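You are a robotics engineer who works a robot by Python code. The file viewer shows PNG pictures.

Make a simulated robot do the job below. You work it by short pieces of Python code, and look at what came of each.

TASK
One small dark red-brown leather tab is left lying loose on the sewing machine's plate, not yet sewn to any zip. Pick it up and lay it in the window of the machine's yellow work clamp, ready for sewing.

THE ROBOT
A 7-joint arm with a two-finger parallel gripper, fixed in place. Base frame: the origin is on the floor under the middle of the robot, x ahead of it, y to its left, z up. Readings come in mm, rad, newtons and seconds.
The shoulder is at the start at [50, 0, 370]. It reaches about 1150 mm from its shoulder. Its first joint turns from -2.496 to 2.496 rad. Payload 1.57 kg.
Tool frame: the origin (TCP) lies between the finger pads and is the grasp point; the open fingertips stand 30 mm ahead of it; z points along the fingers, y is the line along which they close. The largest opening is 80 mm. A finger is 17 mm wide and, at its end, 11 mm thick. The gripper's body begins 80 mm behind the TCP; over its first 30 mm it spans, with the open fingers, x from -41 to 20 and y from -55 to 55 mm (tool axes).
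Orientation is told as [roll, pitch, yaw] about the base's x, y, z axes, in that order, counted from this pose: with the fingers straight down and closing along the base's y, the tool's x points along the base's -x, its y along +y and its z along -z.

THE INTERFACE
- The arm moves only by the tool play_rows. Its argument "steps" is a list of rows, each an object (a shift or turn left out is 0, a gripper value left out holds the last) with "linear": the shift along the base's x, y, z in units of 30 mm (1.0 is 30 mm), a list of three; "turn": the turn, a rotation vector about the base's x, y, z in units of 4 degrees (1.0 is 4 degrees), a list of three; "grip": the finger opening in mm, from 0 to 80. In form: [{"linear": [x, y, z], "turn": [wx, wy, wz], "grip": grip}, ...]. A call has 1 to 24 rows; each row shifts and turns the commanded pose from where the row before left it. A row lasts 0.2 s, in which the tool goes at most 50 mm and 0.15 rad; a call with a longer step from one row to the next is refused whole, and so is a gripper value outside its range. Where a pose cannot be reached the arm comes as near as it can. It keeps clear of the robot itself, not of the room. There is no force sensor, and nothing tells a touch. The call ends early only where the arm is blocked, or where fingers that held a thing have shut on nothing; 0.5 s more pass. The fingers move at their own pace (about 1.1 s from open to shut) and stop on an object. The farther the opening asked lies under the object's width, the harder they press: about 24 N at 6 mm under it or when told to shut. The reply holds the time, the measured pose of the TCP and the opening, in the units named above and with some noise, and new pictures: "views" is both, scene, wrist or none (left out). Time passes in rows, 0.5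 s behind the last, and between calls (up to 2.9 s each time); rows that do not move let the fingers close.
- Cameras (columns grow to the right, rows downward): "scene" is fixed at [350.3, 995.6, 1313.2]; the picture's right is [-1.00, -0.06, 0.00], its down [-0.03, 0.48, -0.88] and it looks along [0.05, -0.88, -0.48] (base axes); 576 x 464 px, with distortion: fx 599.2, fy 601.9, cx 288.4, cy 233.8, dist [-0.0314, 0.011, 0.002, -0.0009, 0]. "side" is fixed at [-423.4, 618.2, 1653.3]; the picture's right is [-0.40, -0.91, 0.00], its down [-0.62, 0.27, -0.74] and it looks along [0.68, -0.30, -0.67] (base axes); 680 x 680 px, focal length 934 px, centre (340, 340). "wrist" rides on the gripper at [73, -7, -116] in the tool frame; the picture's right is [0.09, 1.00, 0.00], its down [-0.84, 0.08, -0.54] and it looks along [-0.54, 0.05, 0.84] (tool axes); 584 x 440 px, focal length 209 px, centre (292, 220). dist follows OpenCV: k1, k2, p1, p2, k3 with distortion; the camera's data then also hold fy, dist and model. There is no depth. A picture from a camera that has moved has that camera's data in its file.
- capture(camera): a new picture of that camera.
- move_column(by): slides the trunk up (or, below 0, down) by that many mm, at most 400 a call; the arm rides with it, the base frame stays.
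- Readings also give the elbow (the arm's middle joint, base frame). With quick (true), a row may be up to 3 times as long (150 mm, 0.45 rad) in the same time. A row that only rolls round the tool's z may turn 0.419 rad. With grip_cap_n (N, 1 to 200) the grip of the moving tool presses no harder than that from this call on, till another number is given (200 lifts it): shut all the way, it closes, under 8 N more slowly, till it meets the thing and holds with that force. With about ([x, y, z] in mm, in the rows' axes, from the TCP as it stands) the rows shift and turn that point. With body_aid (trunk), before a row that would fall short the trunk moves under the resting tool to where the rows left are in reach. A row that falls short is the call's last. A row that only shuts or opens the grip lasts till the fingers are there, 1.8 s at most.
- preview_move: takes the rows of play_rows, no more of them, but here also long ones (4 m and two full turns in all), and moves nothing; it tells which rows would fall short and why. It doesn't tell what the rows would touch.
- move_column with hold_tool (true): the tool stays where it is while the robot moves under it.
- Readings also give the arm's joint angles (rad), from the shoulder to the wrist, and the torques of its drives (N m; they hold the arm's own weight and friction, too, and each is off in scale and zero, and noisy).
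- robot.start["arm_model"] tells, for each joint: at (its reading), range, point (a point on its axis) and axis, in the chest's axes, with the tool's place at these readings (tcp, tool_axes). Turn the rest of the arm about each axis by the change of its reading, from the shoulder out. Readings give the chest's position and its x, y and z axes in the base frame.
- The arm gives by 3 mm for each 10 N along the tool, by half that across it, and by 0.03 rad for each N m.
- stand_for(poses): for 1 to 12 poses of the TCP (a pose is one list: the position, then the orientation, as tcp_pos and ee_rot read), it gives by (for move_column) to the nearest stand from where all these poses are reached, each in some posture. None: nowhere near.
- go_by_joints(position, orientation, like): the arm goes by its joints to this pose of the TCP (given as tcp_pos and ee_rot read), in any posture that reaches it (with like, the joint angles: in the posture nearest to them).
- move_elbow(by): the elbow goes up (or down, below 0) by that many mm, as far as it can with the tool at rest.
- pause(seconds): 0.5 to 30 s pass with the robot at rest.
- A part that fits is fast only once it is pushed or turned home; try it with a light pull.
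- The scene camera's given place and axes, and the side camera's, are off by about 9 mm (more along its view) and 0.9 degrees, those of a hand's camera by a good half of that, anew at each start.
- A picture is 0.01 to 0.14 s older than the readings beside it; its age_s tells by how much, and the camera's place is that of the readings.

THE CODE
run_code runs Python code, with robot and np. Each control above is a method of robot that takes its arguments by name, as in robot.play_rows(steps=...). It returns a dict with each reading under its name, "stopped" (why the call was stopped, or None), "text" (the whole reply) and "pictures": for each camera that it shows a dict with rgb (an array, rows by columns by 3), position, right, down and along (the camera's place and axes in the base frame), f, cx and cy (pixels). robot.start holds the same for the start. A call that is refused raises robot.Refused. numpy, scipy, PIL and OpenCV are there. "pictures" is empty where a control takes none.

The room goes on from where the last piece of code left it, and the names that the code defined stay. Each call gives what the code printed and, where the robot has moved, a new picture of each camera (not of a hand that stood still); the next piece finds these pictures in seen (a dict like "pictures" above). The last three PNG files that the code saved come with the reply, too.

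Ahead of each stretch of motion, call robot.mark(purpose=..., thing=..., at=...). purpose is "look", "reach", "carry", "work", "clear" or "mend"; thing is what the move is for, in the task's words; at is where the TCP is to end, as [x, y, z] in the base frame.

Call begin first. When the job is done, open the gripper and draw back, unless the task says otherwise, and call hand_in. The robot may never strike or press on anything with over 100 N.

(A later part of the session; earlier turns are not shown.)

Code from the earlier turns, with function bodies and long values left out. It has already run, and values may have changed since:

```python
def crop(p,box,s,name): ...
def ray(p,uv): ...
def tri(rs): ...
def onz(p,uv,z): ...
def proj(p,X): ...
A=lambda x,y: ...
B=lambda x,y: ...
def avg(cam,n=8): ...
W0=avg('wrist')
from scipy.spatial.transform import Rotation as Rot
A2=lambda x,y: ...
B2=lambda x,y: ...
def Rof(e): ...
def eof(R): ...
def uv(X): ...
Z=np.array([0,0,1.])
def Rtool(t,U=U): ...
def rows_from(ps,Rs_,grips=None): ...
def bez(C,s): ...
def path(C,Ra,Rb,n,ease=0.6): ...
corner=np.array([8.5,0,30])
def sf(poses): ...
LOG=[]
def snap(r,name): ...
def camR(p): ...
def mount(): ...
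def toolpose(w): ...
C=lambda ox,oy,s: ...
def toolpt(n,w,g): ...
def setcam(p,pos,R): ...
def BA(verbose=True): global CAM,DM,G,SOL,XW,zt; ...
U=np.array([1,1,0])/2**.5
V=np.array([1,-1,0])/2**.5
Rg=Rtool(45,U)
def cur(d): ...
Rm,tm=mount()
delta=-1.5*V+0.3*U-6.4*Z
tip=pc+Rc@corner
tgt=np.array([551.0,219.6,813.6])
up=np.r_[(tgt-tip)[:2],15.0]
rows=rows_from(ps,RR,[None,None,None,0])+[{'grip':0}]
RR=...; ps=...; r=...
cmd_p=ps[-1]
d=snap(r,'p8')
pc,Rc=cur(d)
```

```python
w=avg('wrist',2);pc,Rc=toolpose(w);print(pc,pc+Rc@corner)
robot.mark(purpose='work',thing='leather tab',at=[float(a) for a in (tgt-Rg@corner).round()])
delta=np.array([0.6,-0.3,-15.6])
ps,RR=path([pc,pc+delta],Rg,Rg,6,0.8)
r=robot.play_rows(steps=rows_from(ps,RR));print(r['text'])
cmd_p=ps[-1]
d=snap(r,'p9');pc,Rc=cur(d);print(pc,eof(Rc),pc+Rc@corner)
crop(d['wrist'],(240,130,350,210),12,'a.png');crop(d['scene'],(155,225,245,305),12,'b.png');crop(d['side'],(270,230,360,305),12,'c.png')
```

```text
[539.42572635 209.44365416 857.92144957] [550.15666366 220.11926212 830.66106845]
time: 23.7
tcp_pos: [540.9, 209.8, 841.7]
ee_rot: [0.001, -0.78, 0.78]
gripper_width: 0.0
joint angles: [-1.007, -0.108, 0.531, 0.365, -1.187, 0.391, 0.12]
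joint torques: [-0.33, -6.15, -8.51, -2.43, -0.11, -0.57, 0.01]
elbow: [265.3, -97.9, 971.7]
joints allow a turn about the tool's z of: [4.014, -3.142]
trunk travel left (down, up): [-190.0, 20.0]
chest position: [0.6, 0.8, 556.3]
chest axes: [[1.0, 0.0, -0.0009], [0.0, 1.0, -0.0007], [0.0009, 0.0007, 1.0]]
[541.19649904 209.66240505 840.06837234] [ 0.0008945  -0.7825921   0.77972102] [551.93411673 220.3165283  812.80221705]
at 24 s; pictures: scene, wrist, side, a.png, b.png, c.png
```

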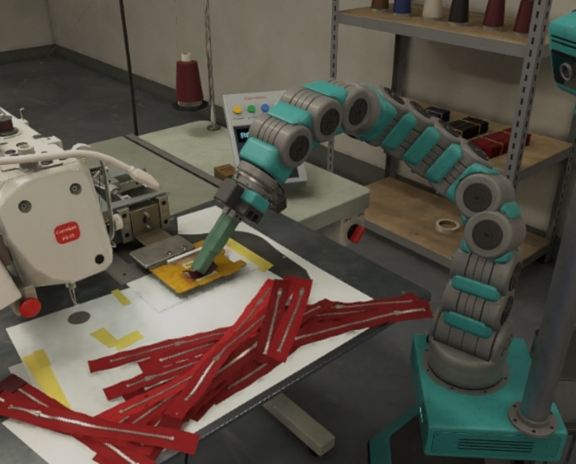

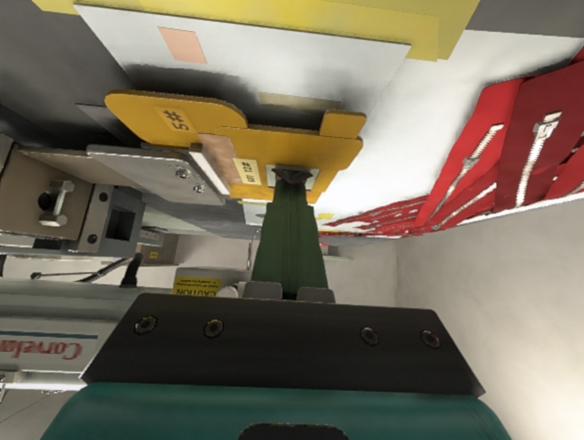

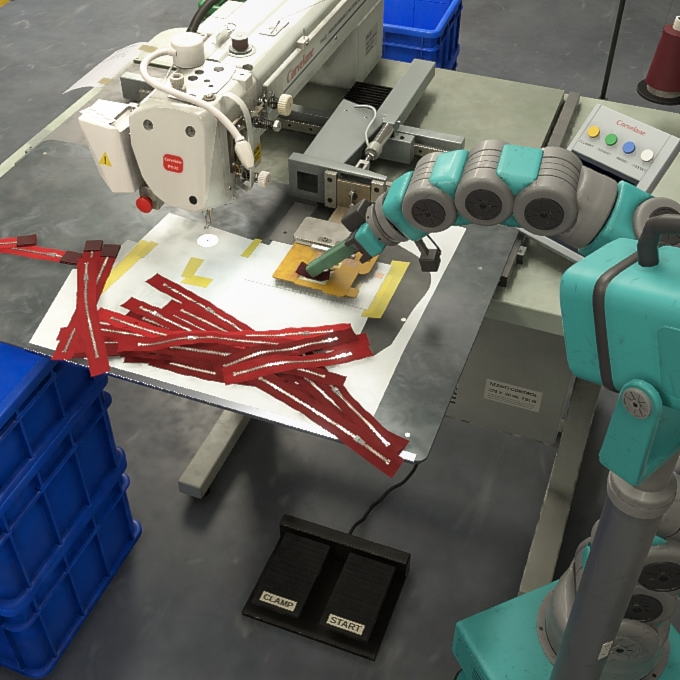

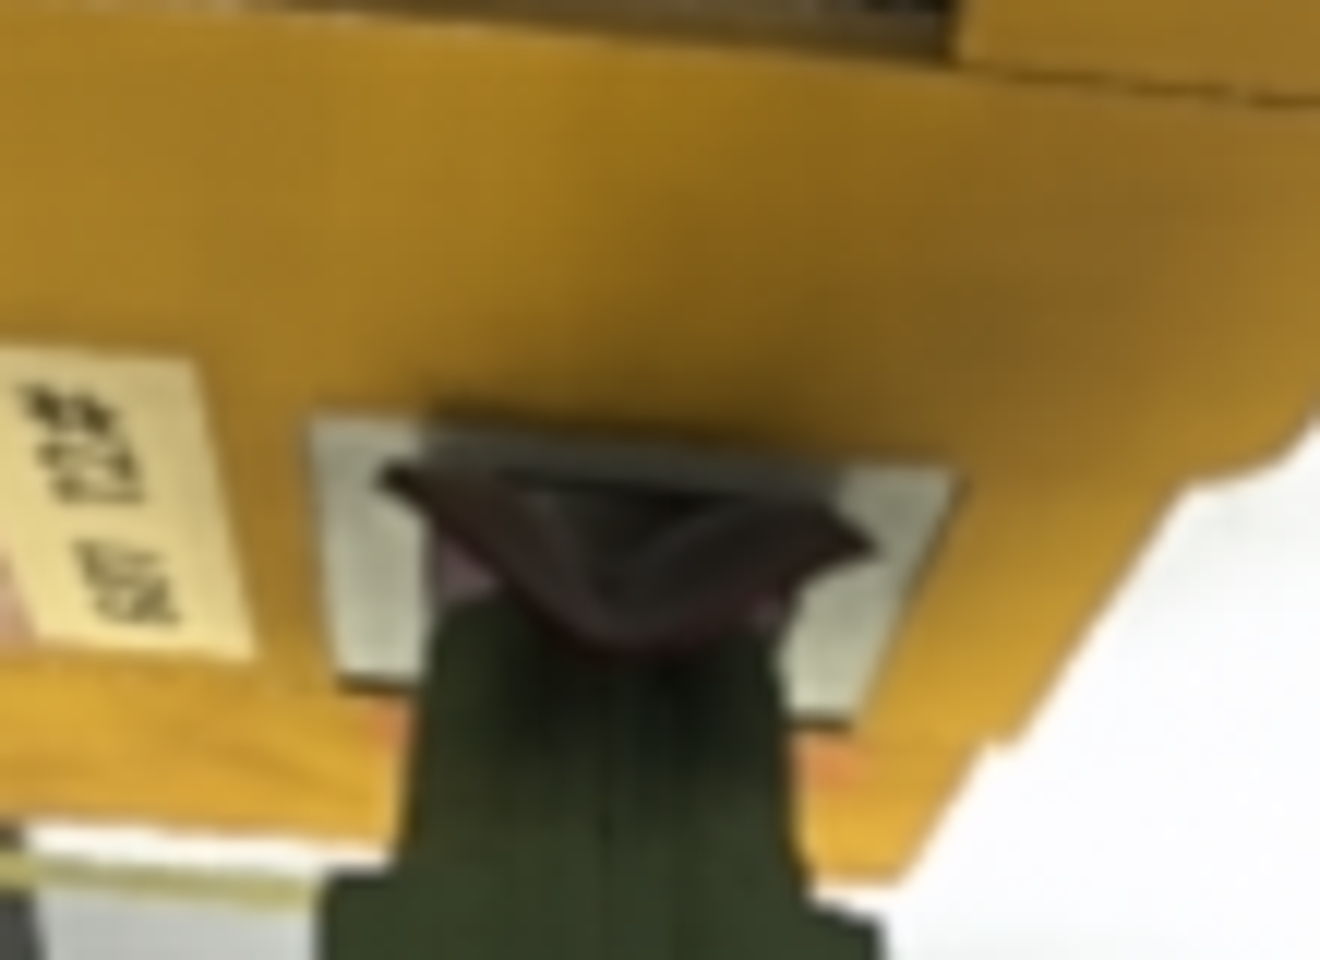

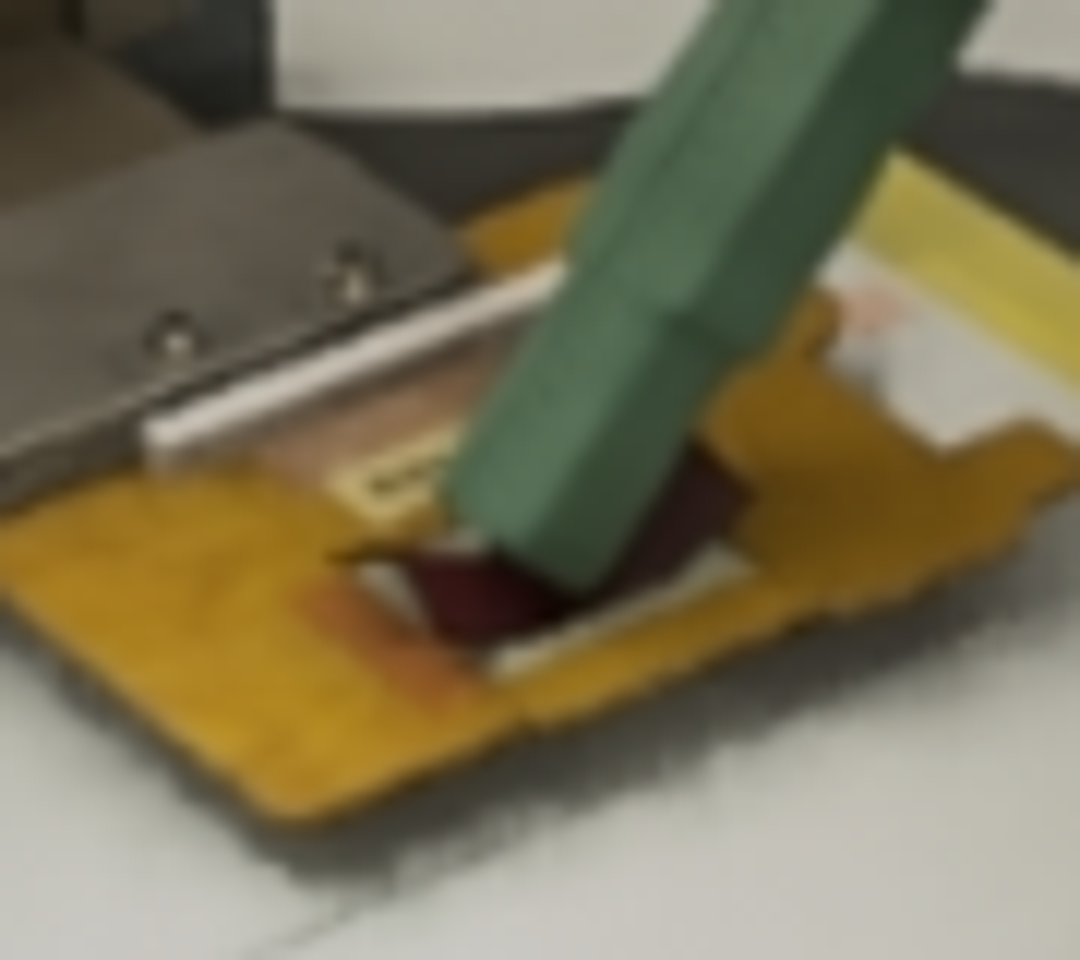

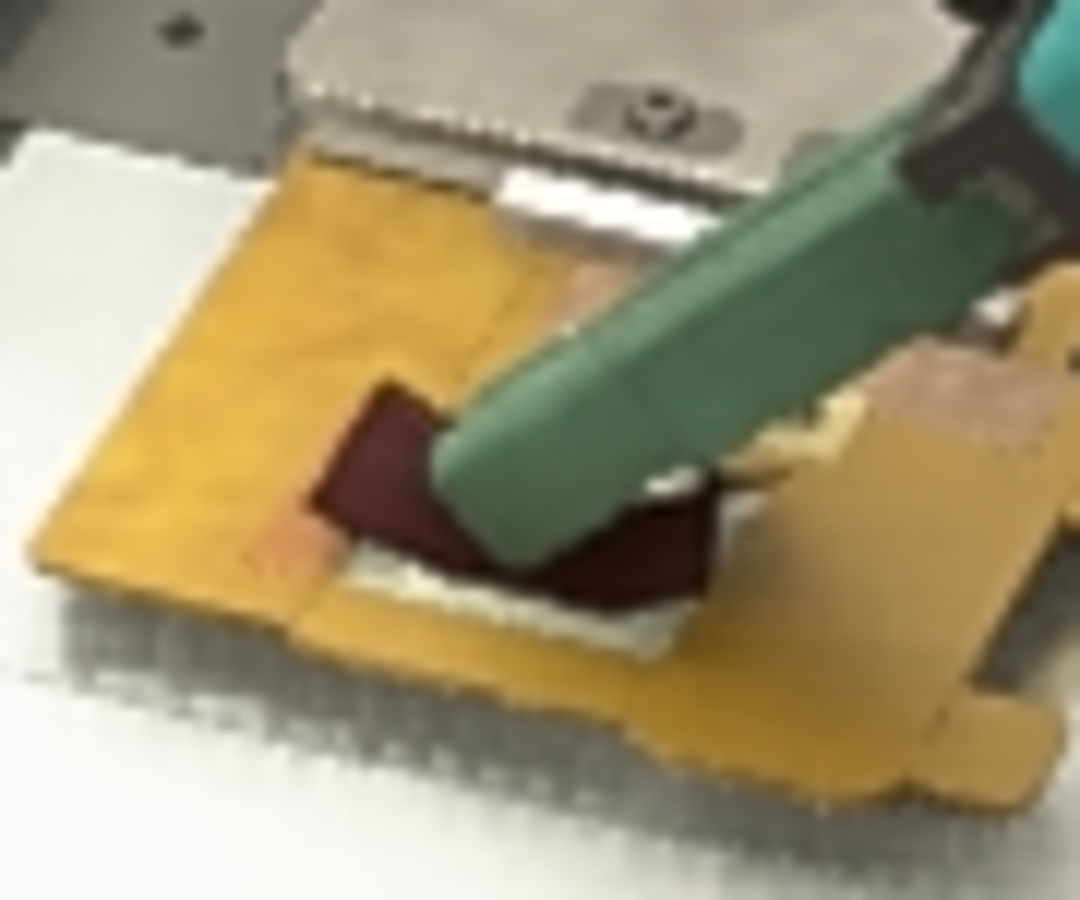

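```python
delta=np.array([0,0,18.])-3*U
robot.mark(purpose='clear',thing='leather tab',at=[float(a) for a in (pc+delta).round()])
ps,RR=path([pc,pc+[0,0,12],pc+delta],Rg,Rg,5,0.8)
r=robot.play_rows(steps=rows_from(ps,RR));print(r['text'])
cmd_p=ps[-1]
d=snap(r,'p10');pc,Rc=cur(d);print(pc,eof(Rc),pc+Rc@corner)
crop(d['wrist'],(240,115,350,195),12,'a.png');crop(d['scene'],(155,225,245,305),12,'b.png');crop(d['side'],(270,230,360,305),12,'c.png')
```

```text
time: 25.1
tcp_pos: [537.9, 207.0, 859.0]
ee_rot: [0.001, -0.782, 0.78]
gripper_width: 0.0
joint angles: [-1.052, -0.11, 0.508, 0.349, -1.155, 0.405, 0.103]
joint torques: [0.4, -6.09, -9.0, -3.6, -0.14, -0.64, 0.02]
elbow: [258.9, -99.7, 986.7]
joints allow a turn about the tool's z of: [4.014, -3.142]
trunk travel left (down, up): [-190.0, 20.0]
chest position: [0.6, 0.8, 556.3]
chest axes: [[1.0, 0.0, -0.0009], [0.0, 1.0, -0.0007], [0.0009, 0.0007, 1.0]]
[538.44605858 208.01733438 858.8965457 ] [ 0.00192638 -0.78276643  0.77938336] [549.16887472 218.69317098 831.63305864]
at 25 s; pictures: scene, wrist, side, a.png, b.png, c.png
```

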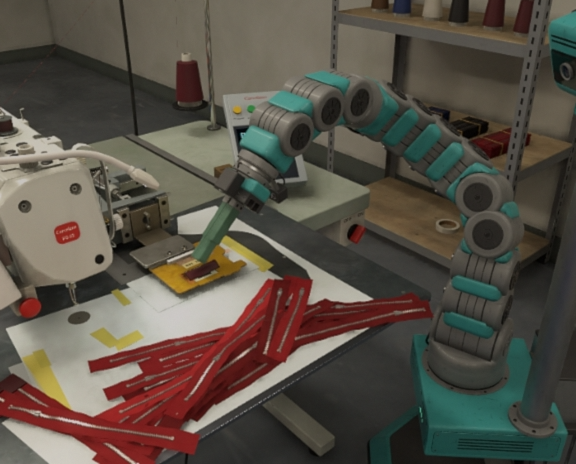

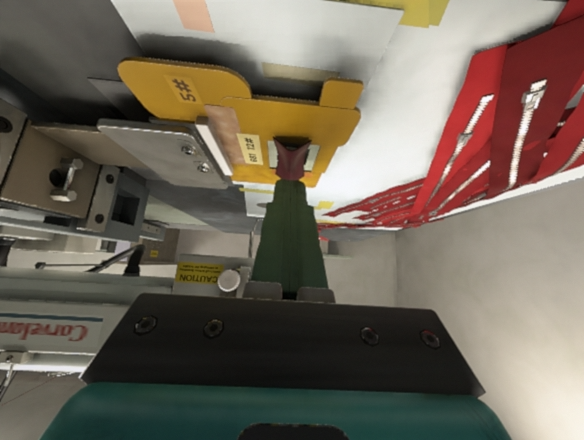

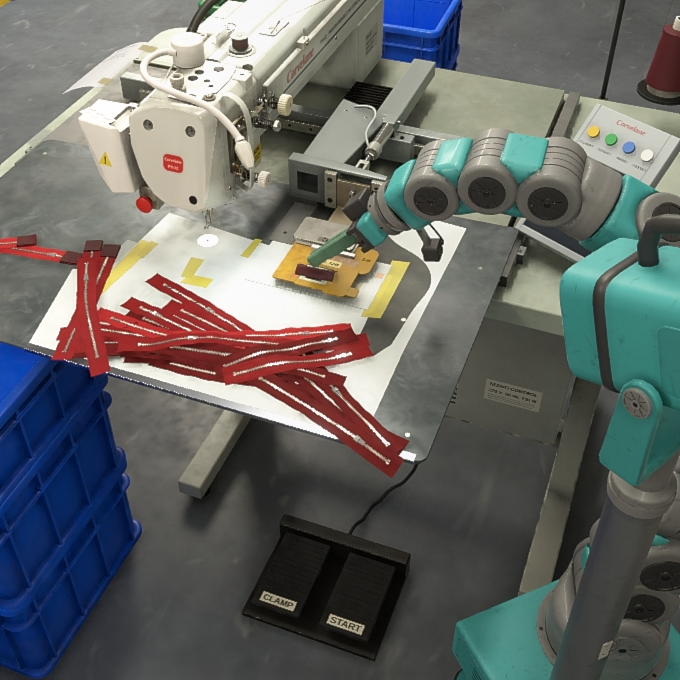

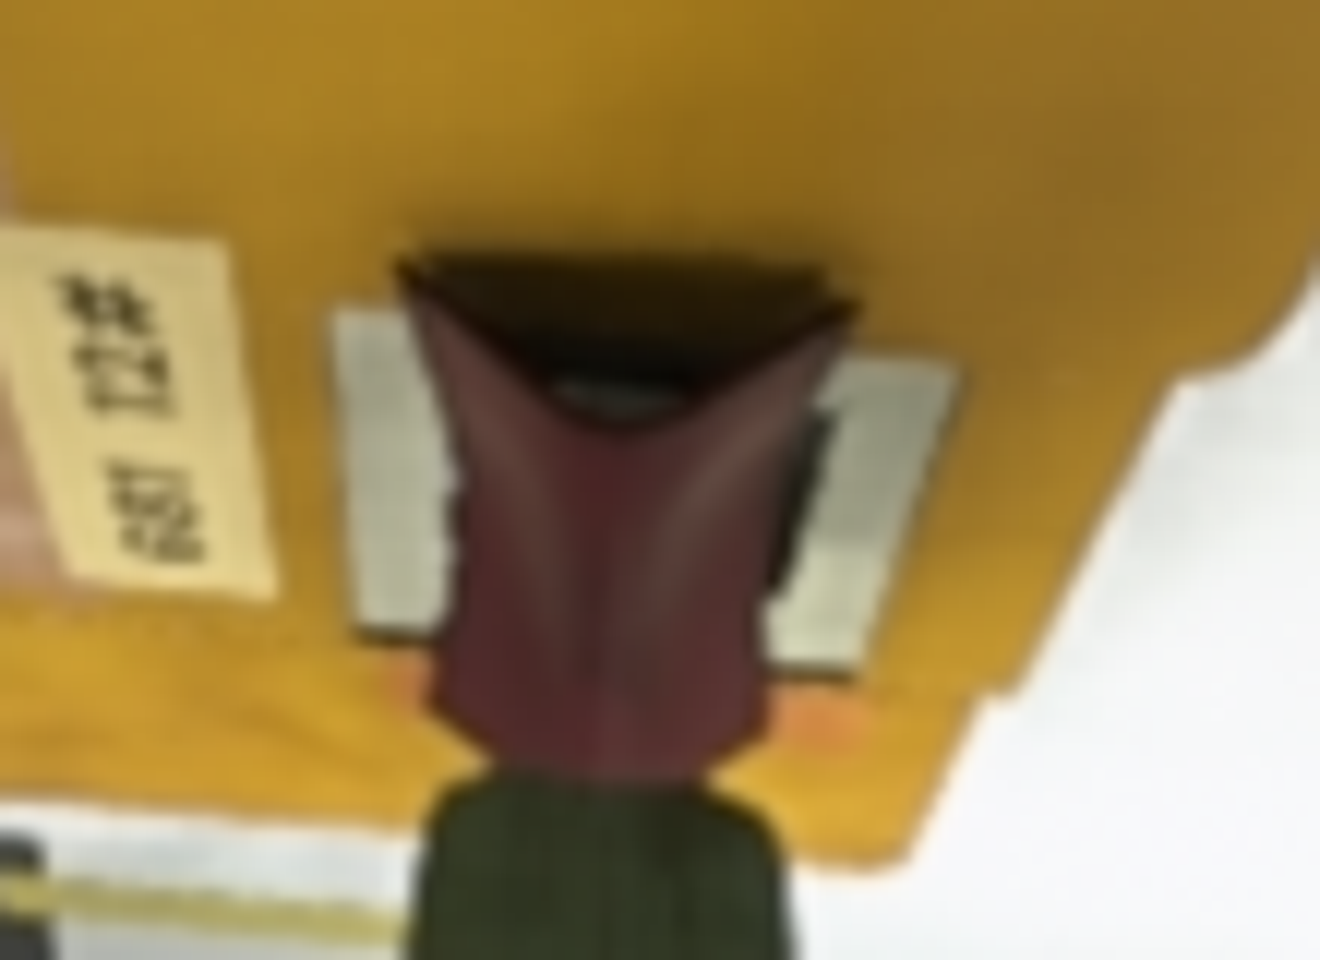

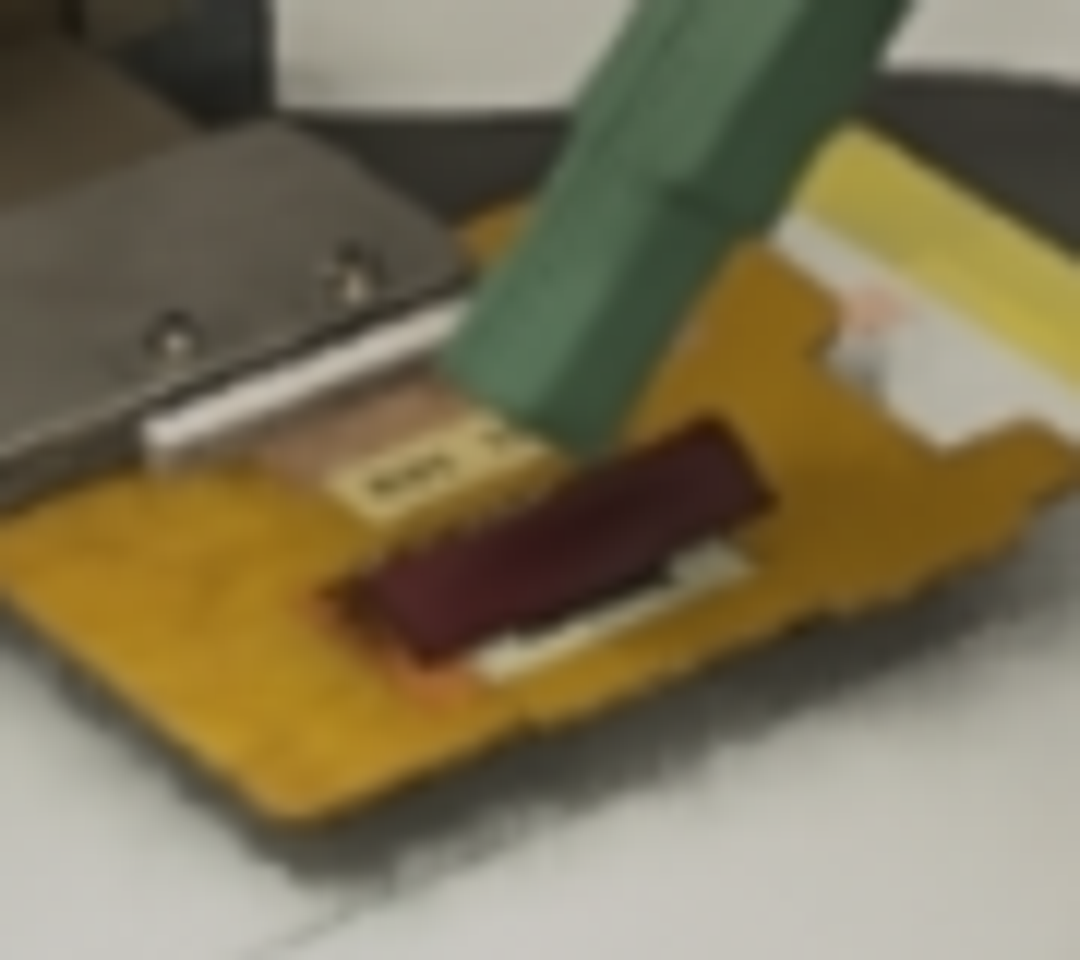

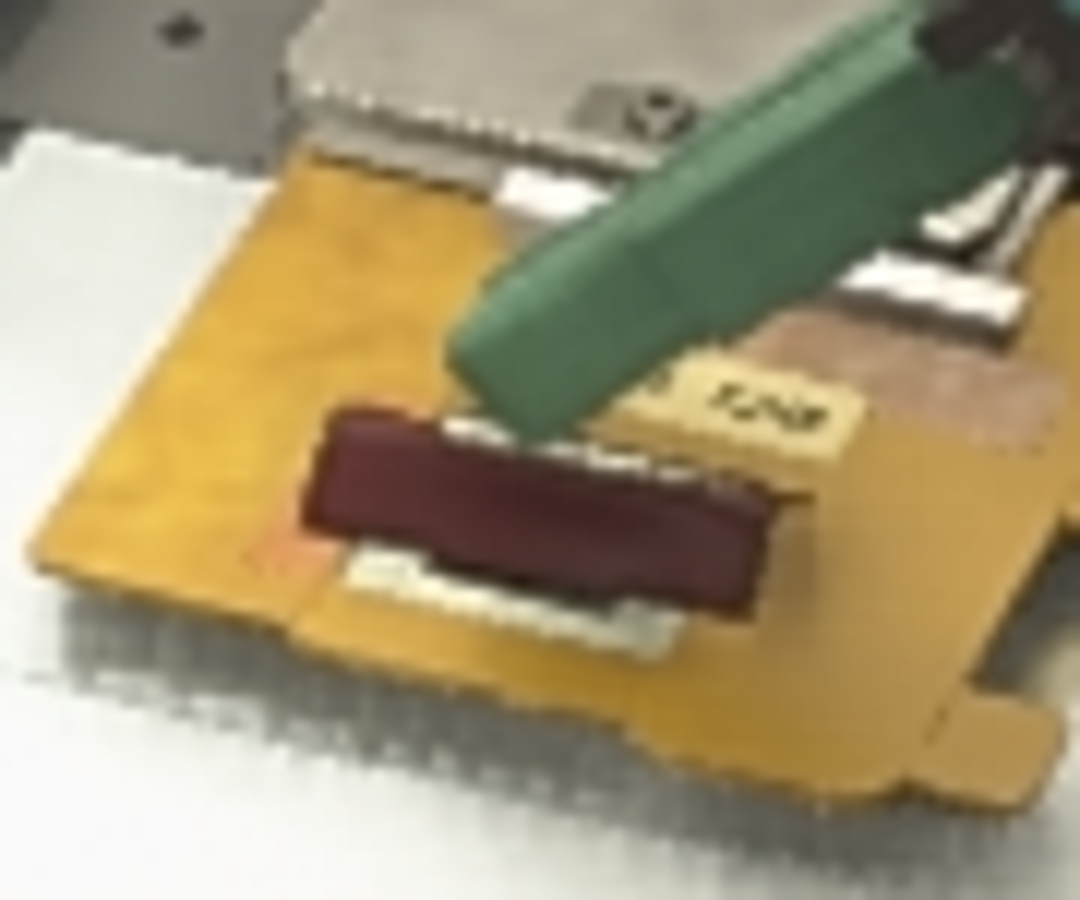

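```python
def wcam(d):
    p,R=toolpose(d['wrist']); return setcam(W0,p+R@(tm+DM[:3]),R@Rot.from_rotvec(DM[3:]/1000).as_matrix()@Rm)
wc=np.array([551.0,219.6,812.9]);cw_=wcam(LOG[-1])
c=C(240.5,115.5,12);a=C(155.5,225.5,12);b=C(270.5,230.5,12)
def T(s=None,dd=None,w=None):
    rs=[]
    if s: rs.append(ray(CAM['scene'],a(*s)))
    if dd: rs.append(ray(CAM['side'],b(*dd)))
    if w: rs.append(ray(cw_,c(*w)))
    X,e=tri(rs);return (uv(X)-uv(wc)).round(1),e
print('frame3',T((757,568),(655,662),(965,368)))
print('c3',T((780,503),(752,620),(862,305)))
print('c4',T((425,668),(300,527),(772,735)))
print('c2',T(None,(815,497),(394,260)))
print('c1',T((318,597),None,(428,703)))
print('ridge near',T((715,415),(768,508),(620,428)))
print('ridge far',T((365,575),(335,412),None))
```

```text
frame3 (array([-20.2, -18.2,   0.2]), [np.float64(0.6), np.float64(0.5), np.float64(0.3)])
c3 (array([-29.4, -10.7,   3.2]), [np.float64(0.7), np.float64(0.5), np.float64(0.6)])
c4 (array([ 27.6, -12.9,   2.5]), [np.float64(0.7), np.float64(0.3), np.float64(0.6)])
c2 (array([-28.7,  13.5,   3.1]), [np.float64(0.4), np.float64(0.4)])
c1 (array([28.7, 12.4,  1.7]), [np.float64(0.1), np.float64(0.1)])
ridge near (array([-27.6,   1.2,  11.1]), [np.float64(1.0), np.float64(0.4), np.float64(0.7)])
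ridge far (array([28.1,  0.4, 10.4]), [np.float64(0.2), np.float64(0.2)])
at 25 s; pictures: none, as the robot has not moved
```

```python
tip=np.array([549.0,218.3,831.6])
t1=wc+17*U+0.9*Z
robot.mark(purpose='work',thing='leather tab',at=[float(a) for a in (t1-Rg@corner).round()])
ps,RR=path([tip,t1+18*Z,t1+16*Z,t1],Rg,Rg,8,0.8)
r=robot.play_rows(steps=rows_from(ps,RR));print(r['text'])
d=snap(r,'p11');pc,Rc=cur(d);print(pc,eof(Rc),uv(pc+Rc@corner)-uv(wc))
crop(d['wrist'],(240,125,350,205),12,'a.png');crop(d['scene'],(155,225,245,305),12,'b.png');crop(d['side'],(270,230,360,305),12,'c.png')
```

```text
time: 27.0
tcp_pos: [553.2, 220.5, 841.9]
ee_rot: [0.001, -0.782, 0.78]
gripper_width: 0.0
joint angles: [-1.033, -0.093, 0.517, 0.349, -1.155, 0.384, 0.098]
joint torques: [0.39, -3.66, -7.73, -0.74, -0.06, 0.96, 0.11]
elbow: [269.8, -84.5, 976.5]
joints allow a turn about the tool's z of: [3.84, -3.142]
trunk travel left (down, up): [-190.0, 20.0]
chest position: [0.6, 0.8, 556.3]
chest axes: [[1.0, 0.0, -0.0009], [0.0, 1.0, -0.0007], [0.0009, 0.0007, 1.0]]
[553.47049047 221.72636597 842.49588042] [ 0.00116003 -0.78578037  0.77944191] [18.46359135  0.29914549  2.37809628]
at 27 s; pictures: scene, wrist, side, a.png, b.png, c.png
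```

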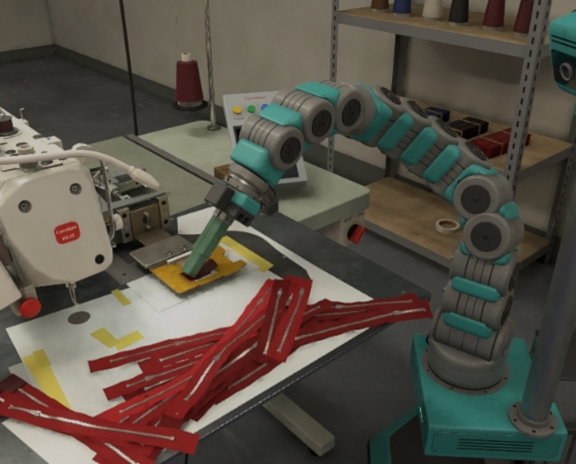

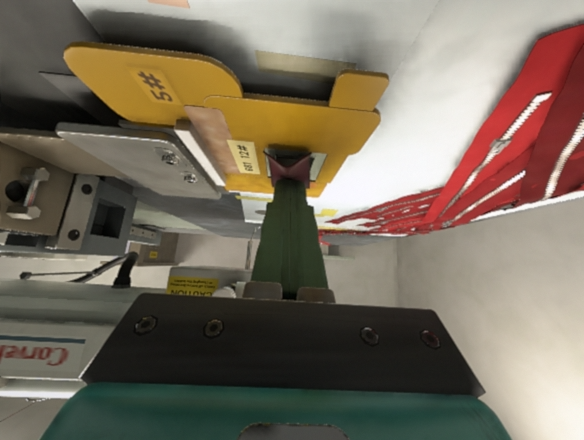

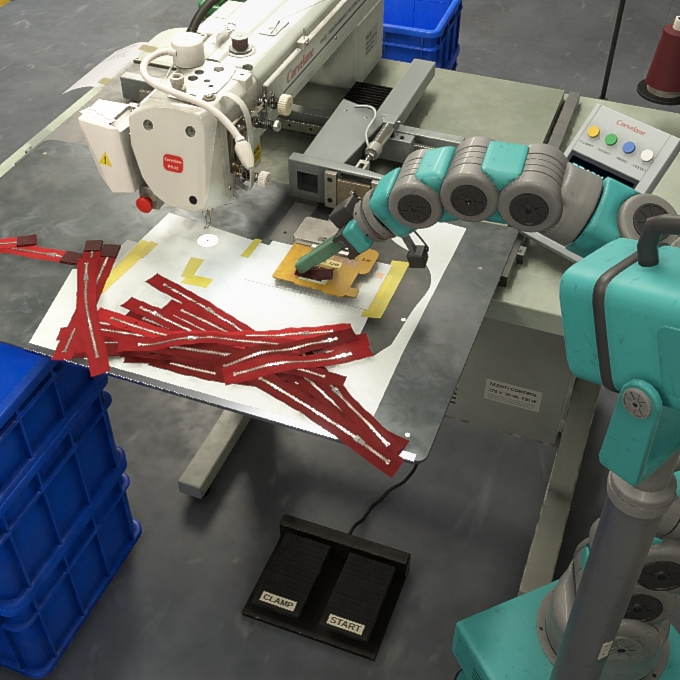

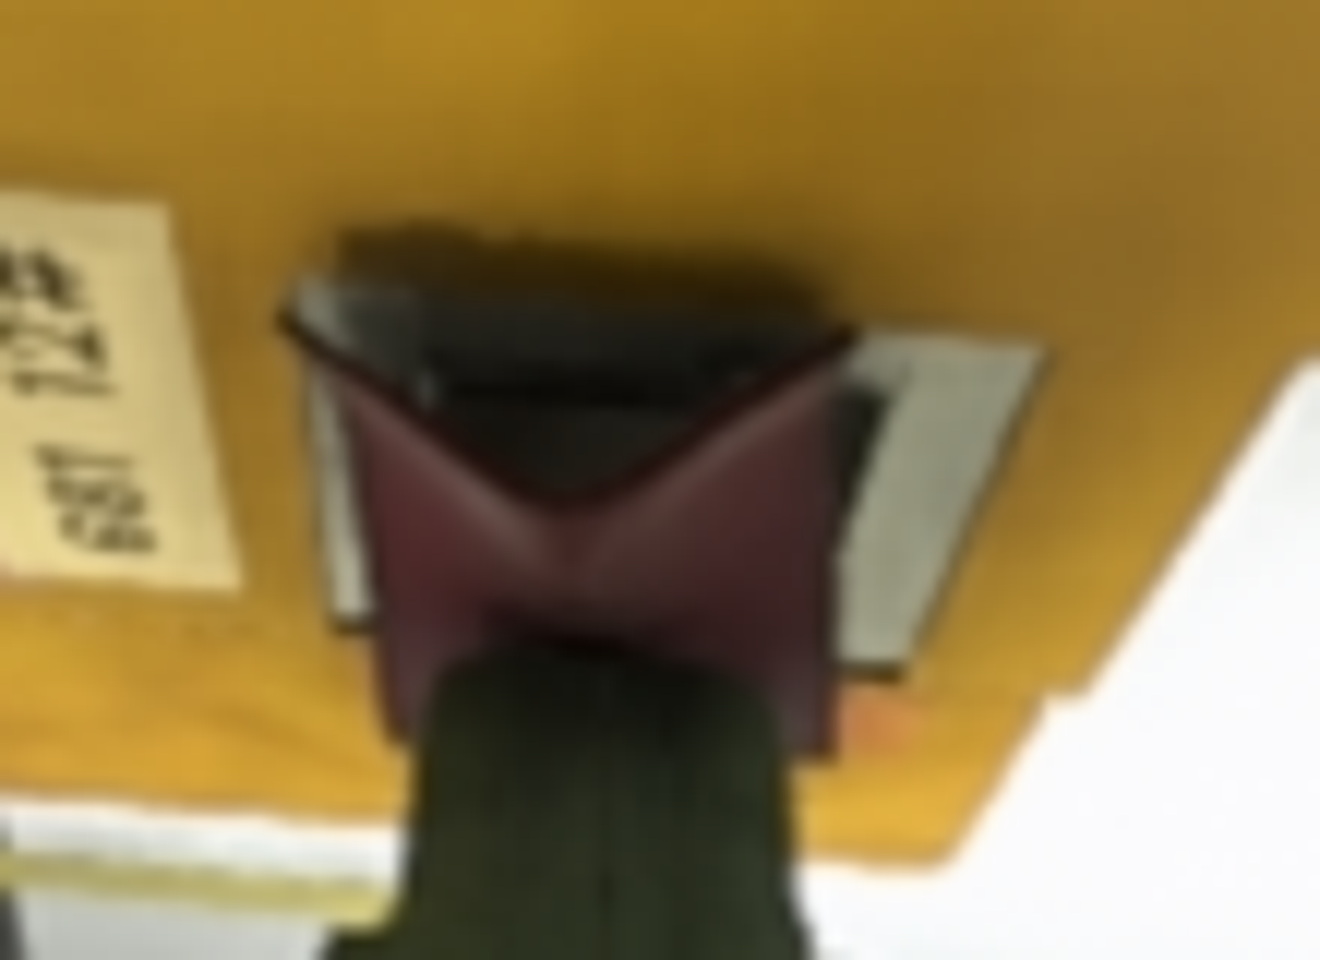

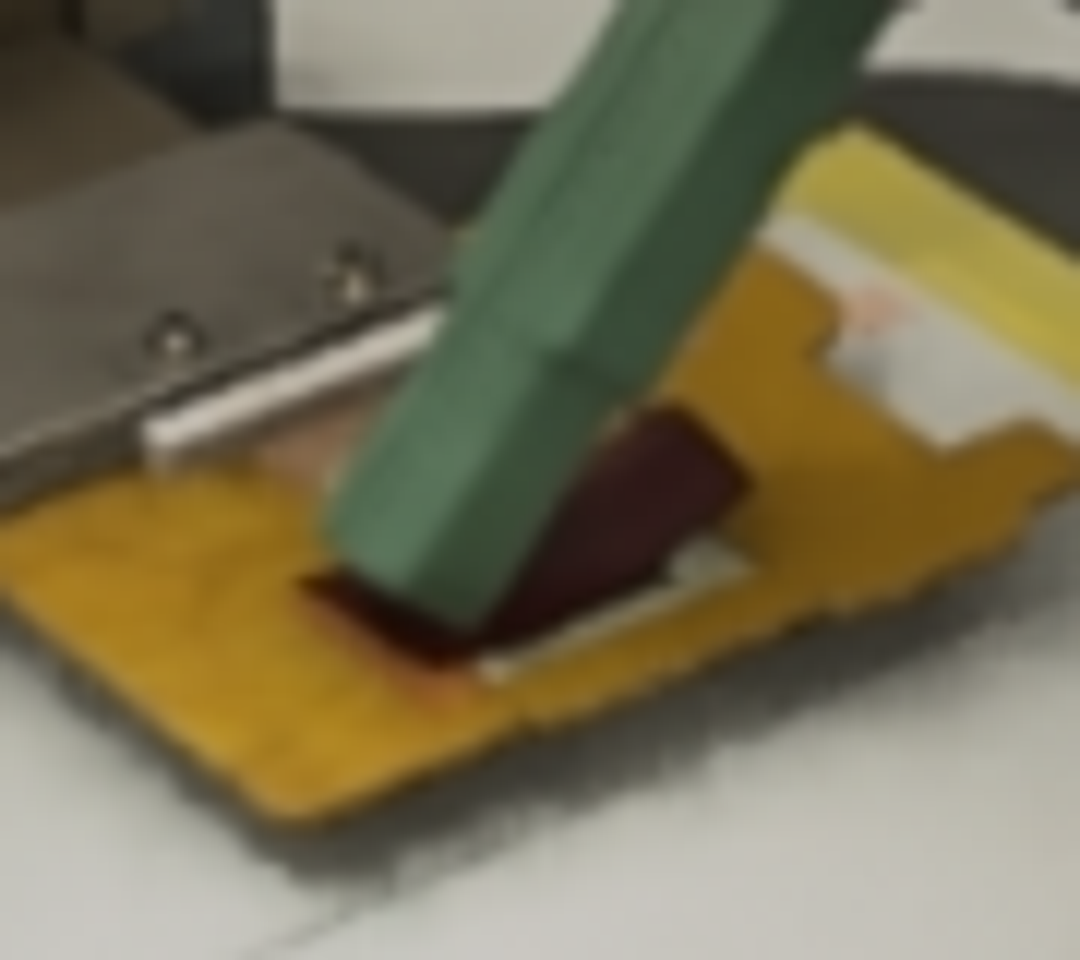

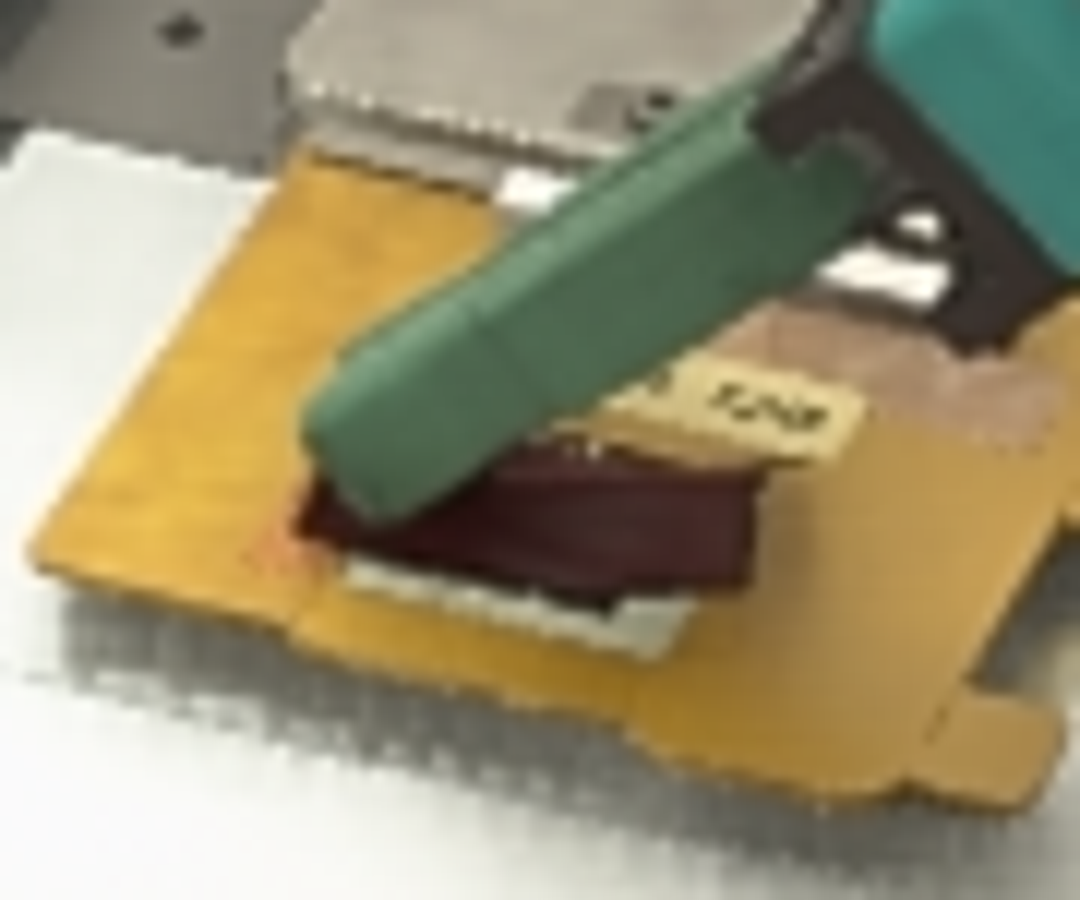

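```python
t2=wc-17*U+1.5*V+0.9*Z
robot.mark(purpose='work',thing='leather tab',at=[float(a) for a in (t2-Rg@corner).round()])
ps,RR=path([t1,t1+24*Z,t2+24*Z,t2],Rg,Rg,11,0.8)
r=robot.play_rows(steps=rows_from(ps,RR));print(r['text'])
d=snap(r,'p12');pc,Rc=cur(d);print(pc,eof(Rc),uv(pc+Rc@corner)-uv(wc))
crop(d['wrist'],(240,135,350,215),12,'a.png');crop(d['scene'],(155,225,245,305),12,'b.png');crop(d['side'],(270,230,360,305),12,'c.png')
```

```text
time: 29.6
tcp_pos: [530.0, 194.8, 843.0]
ee_rot: [0.001, -0.782, 0.78]
gripper_width: 0.0
joint angles: [-0.935, -0.113, 0.52, 0.379, -1.134, 0.386, 0.105]
joint torques: [-0.22, -5.95, -8.07, -3.15, -0.12, -0.52, 0.02]
elbow: [247.1, -115.4, 977.1]
joints allow a turn about the tool's z of: [4.014, -3.142]
trunk travel left (down, up): [-190.0, 20.0]
chest position: [0.5, 0.8, 555.8]
chest axes: [[1.0, 0.0, -0.0008], [0.0, 1.0, -0.0006], [0.0008, 0.0006, 1.0]]
[529.70277861 194.2702469  841.38550485] [ 4.24512756e-04 -7.82736687e-01  7.79079399e-01] [-17.84018629   2.93429946   1.22153028]
at 30 s; pictures: scene, wrist, side, a.png, b.png, c.png
```

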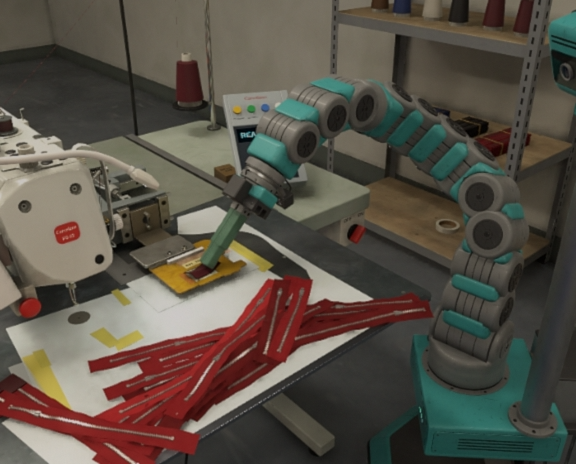

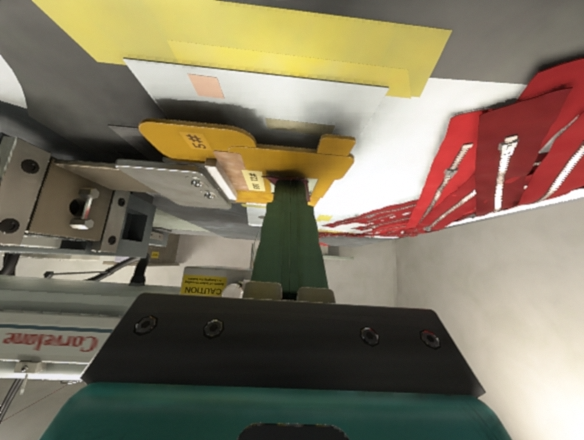

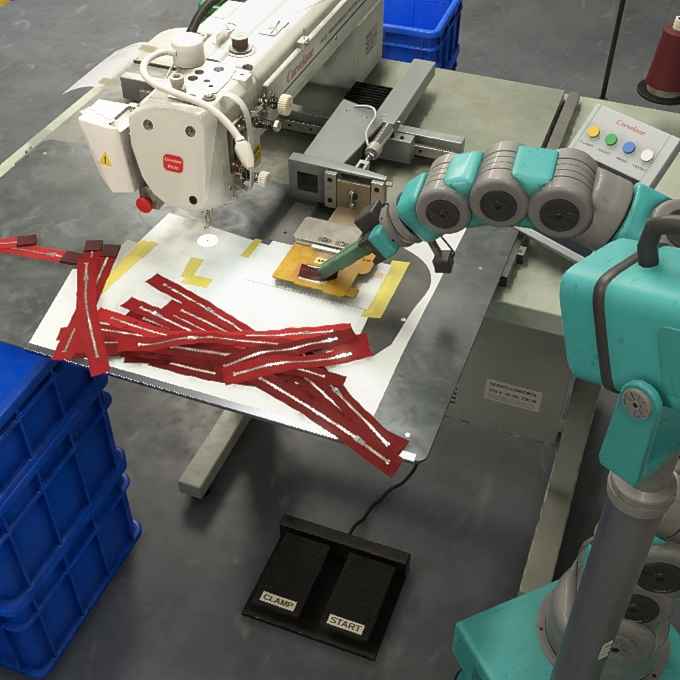

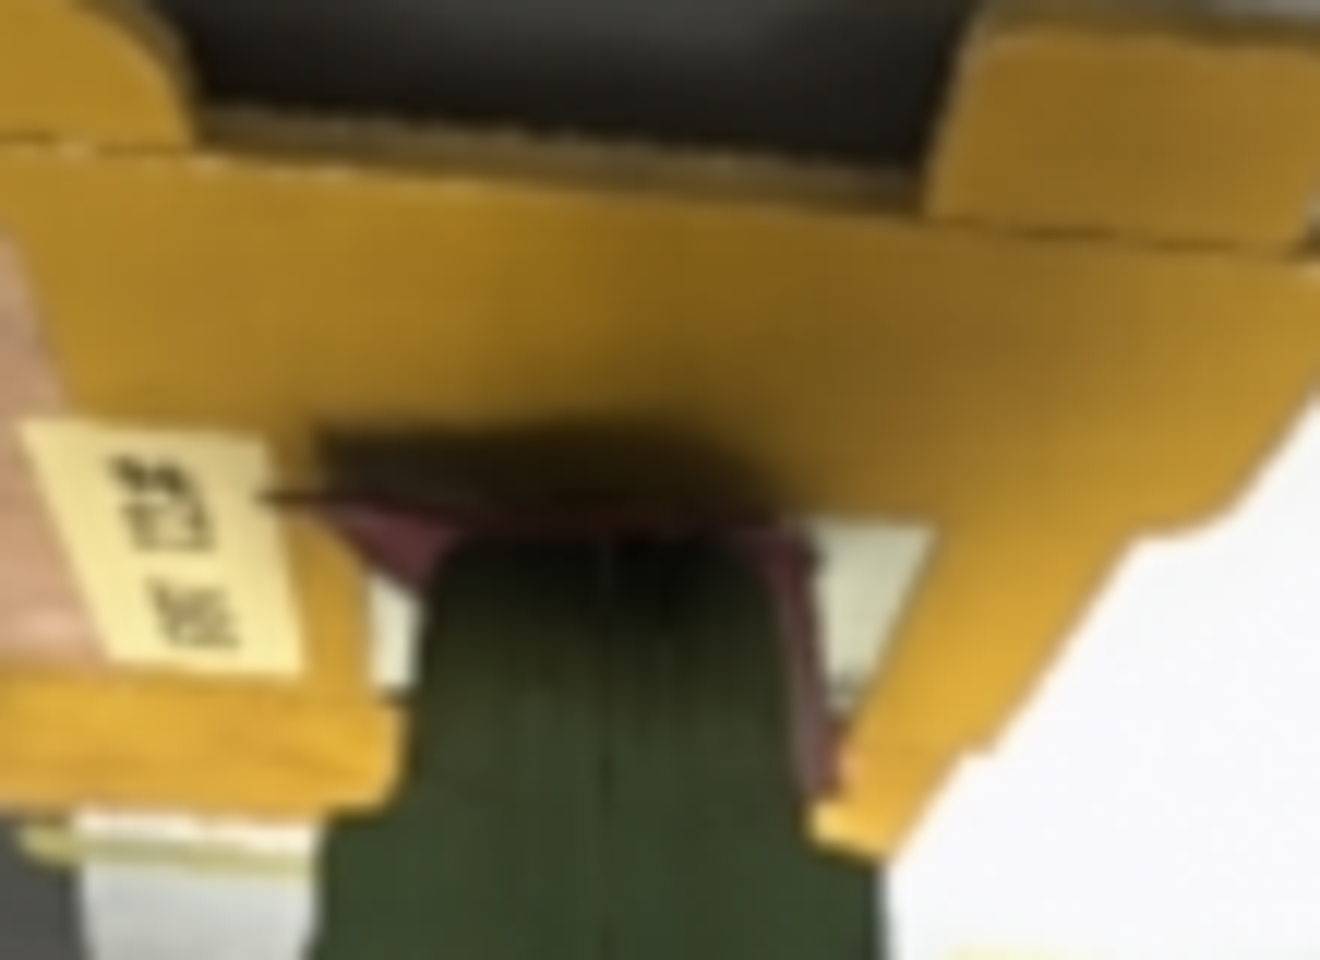

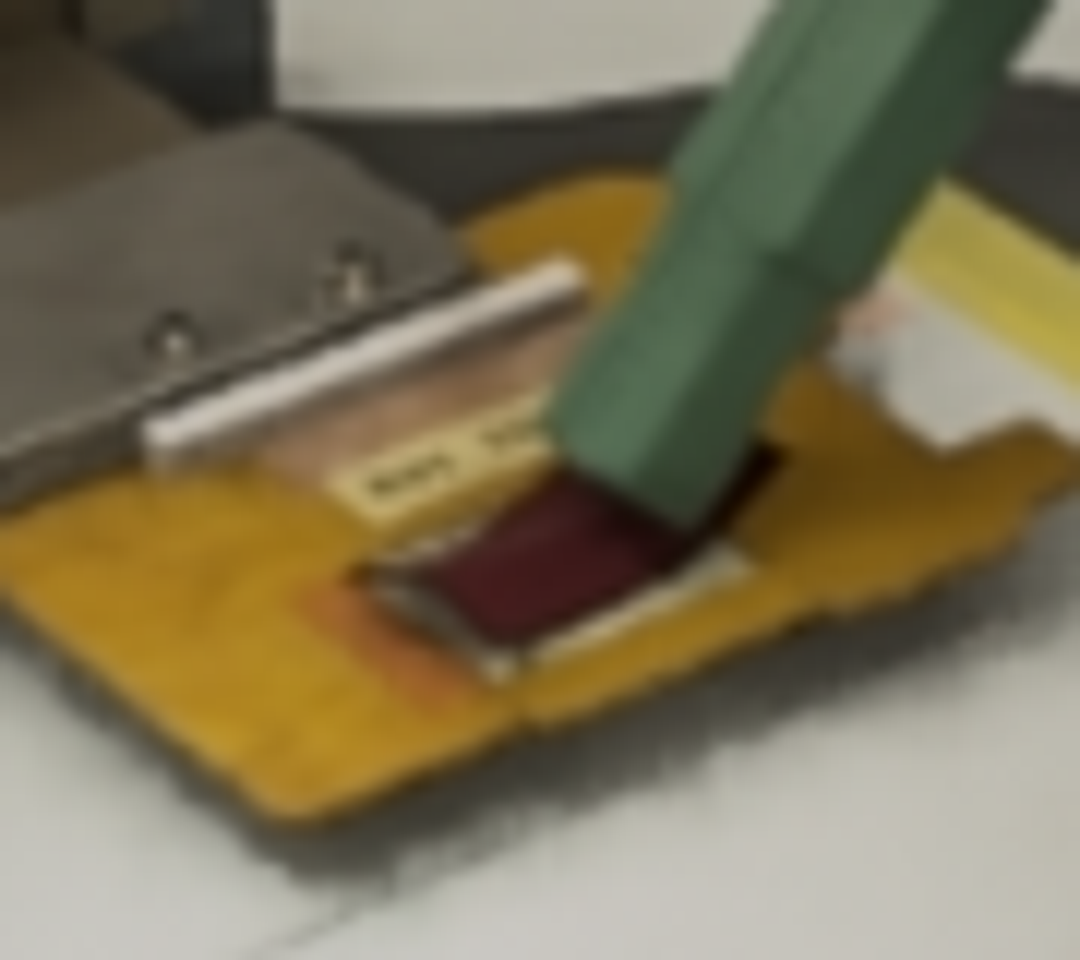

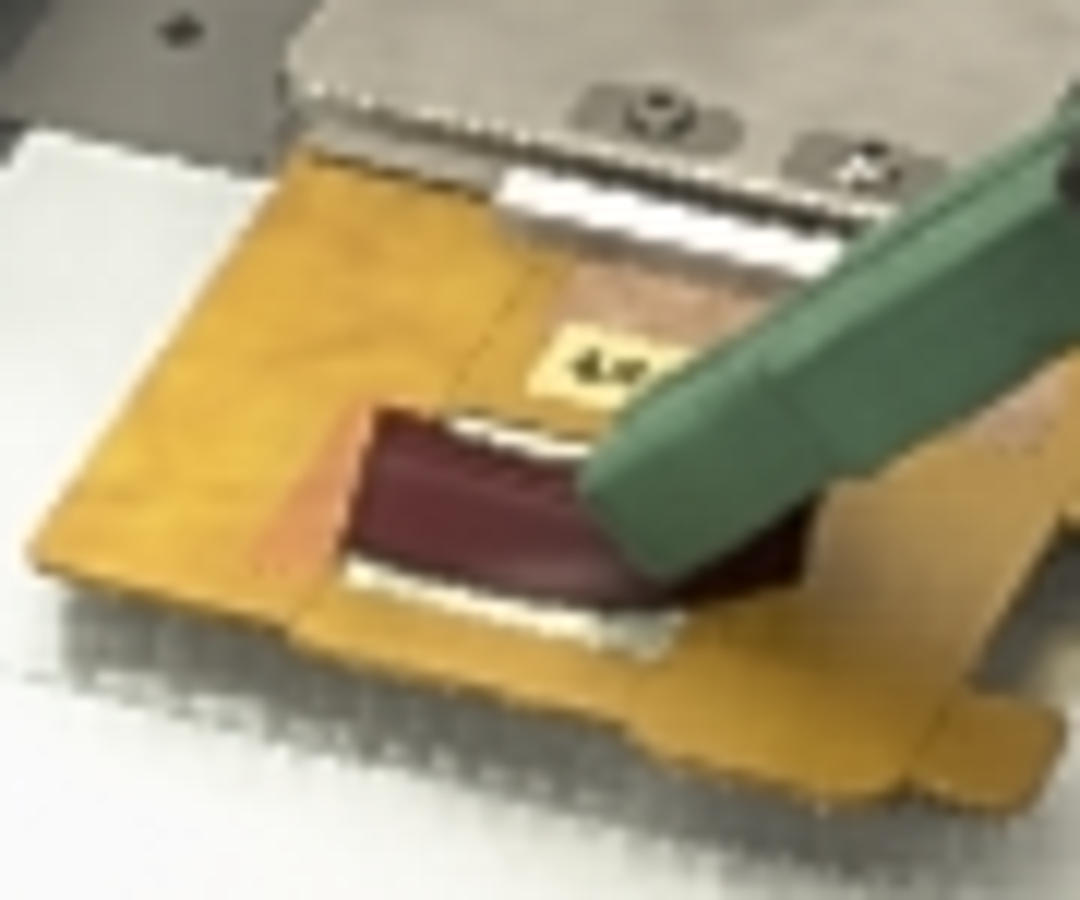

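```python
cw_=wcam(LOG[-1]);c=C(240.5,135.5,12)
print('c3',T((788,460),(800,585),(812,537)))
print('c4',T((492,650),(338,552),None))
print('c2',T(None,(875,470),(258,496)))
print('c1',T((343,577),(375,408),None))
print('ridge far',T((415,570),(362,450),None))
```

```text
c3 (array([-33.7,  -7.1,   6.9]), [np.float64(0.9), np.float64(0.9), np.float64(0.7)])
c4 (array([ 20.5, -17.1,   4.2]), [np.float64(0.3), np.float64(0.3)])
c2 (array([-33. ,  21.7,   5.5]), [np.float64(2.0), np.float64(2.0)])
c1 (array([26.6,  8.9,  5.3]), [np.float64(0.3), np.float64(0.3)])
ridge far (array([22.7, -3.8, 10.1]), [np.float64(1.0), np.float64(1.0)])
at 30 s; pictures: none, as the robot has not moved
```

```python
t3=t2+5*U-3.6*V-0.3*Z
R3=Rot.from_rotvec([0,0,np.radians(-10)]).as_matrix()@Rg
ps,RR=path([t2,t3],Rg,R3,6,0.8)
rows=rows_from(ps,RR)
ps2=[p-R@corner for p,R in zip(ps,RR)]
rows=rows_from(ps2,RR)
pv=robot.preview_move(steps=rows)['text'];print(pv)
if pv.startswith('every'):
    robot.mark(purpose='work',thing='leather tab',at=[float(a) for a in ps2[-1].round()])
    r=robot.play_rows(steps=rows);print(r['text'])
    d=snap(r,'p13');pc,Rc=cur(d);print(pc,eof(Rc),uv(pc+Rc@corner)-uv(wc))
    crop(d['wrist'],(240,135,350,215),12,'a.png');crop(d['scene'],(155,225,245,305),12,'b.png');crop(d['side'],(270,230,360,305),12,'c.png')
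```

```text
every row is in reach
time: 31.1
tcp_pos: [528.9, 204.9, 840.5]
ee_rot: [0.003, -0.784, 0.607]
gripper_width: 0.0
joint angles: [-0.871, -0.091, 0.433, 0.408, -1.103, 0.353, 0.351]
joint torques: [-0.04, -4.38, -5.67, -1.34, -0.19, 0.96, -0.07]
elbow: [228.1, -83.9, 1002.6]
joints allow a turn about the tool's z of: [3.665, -3.491]
trunk travel left (down, up): [-190.0, 20.0]
chest position: [0.4, 0.9, 555.8]
chest axes: [[1.0, 0.0, -0.0006], [0.0, 1.0, -0.0008], [0.0006, 0.0008, 1.0]]
[530.32705409 203.20399528 840.57091472] [ 0.00133004 -0.78783035  0.60431379] [-11.18523837  -0.3136219    0.48437886]
at 31 s; pictures: scene, wrist, side, a.png, b.png, c.png
```

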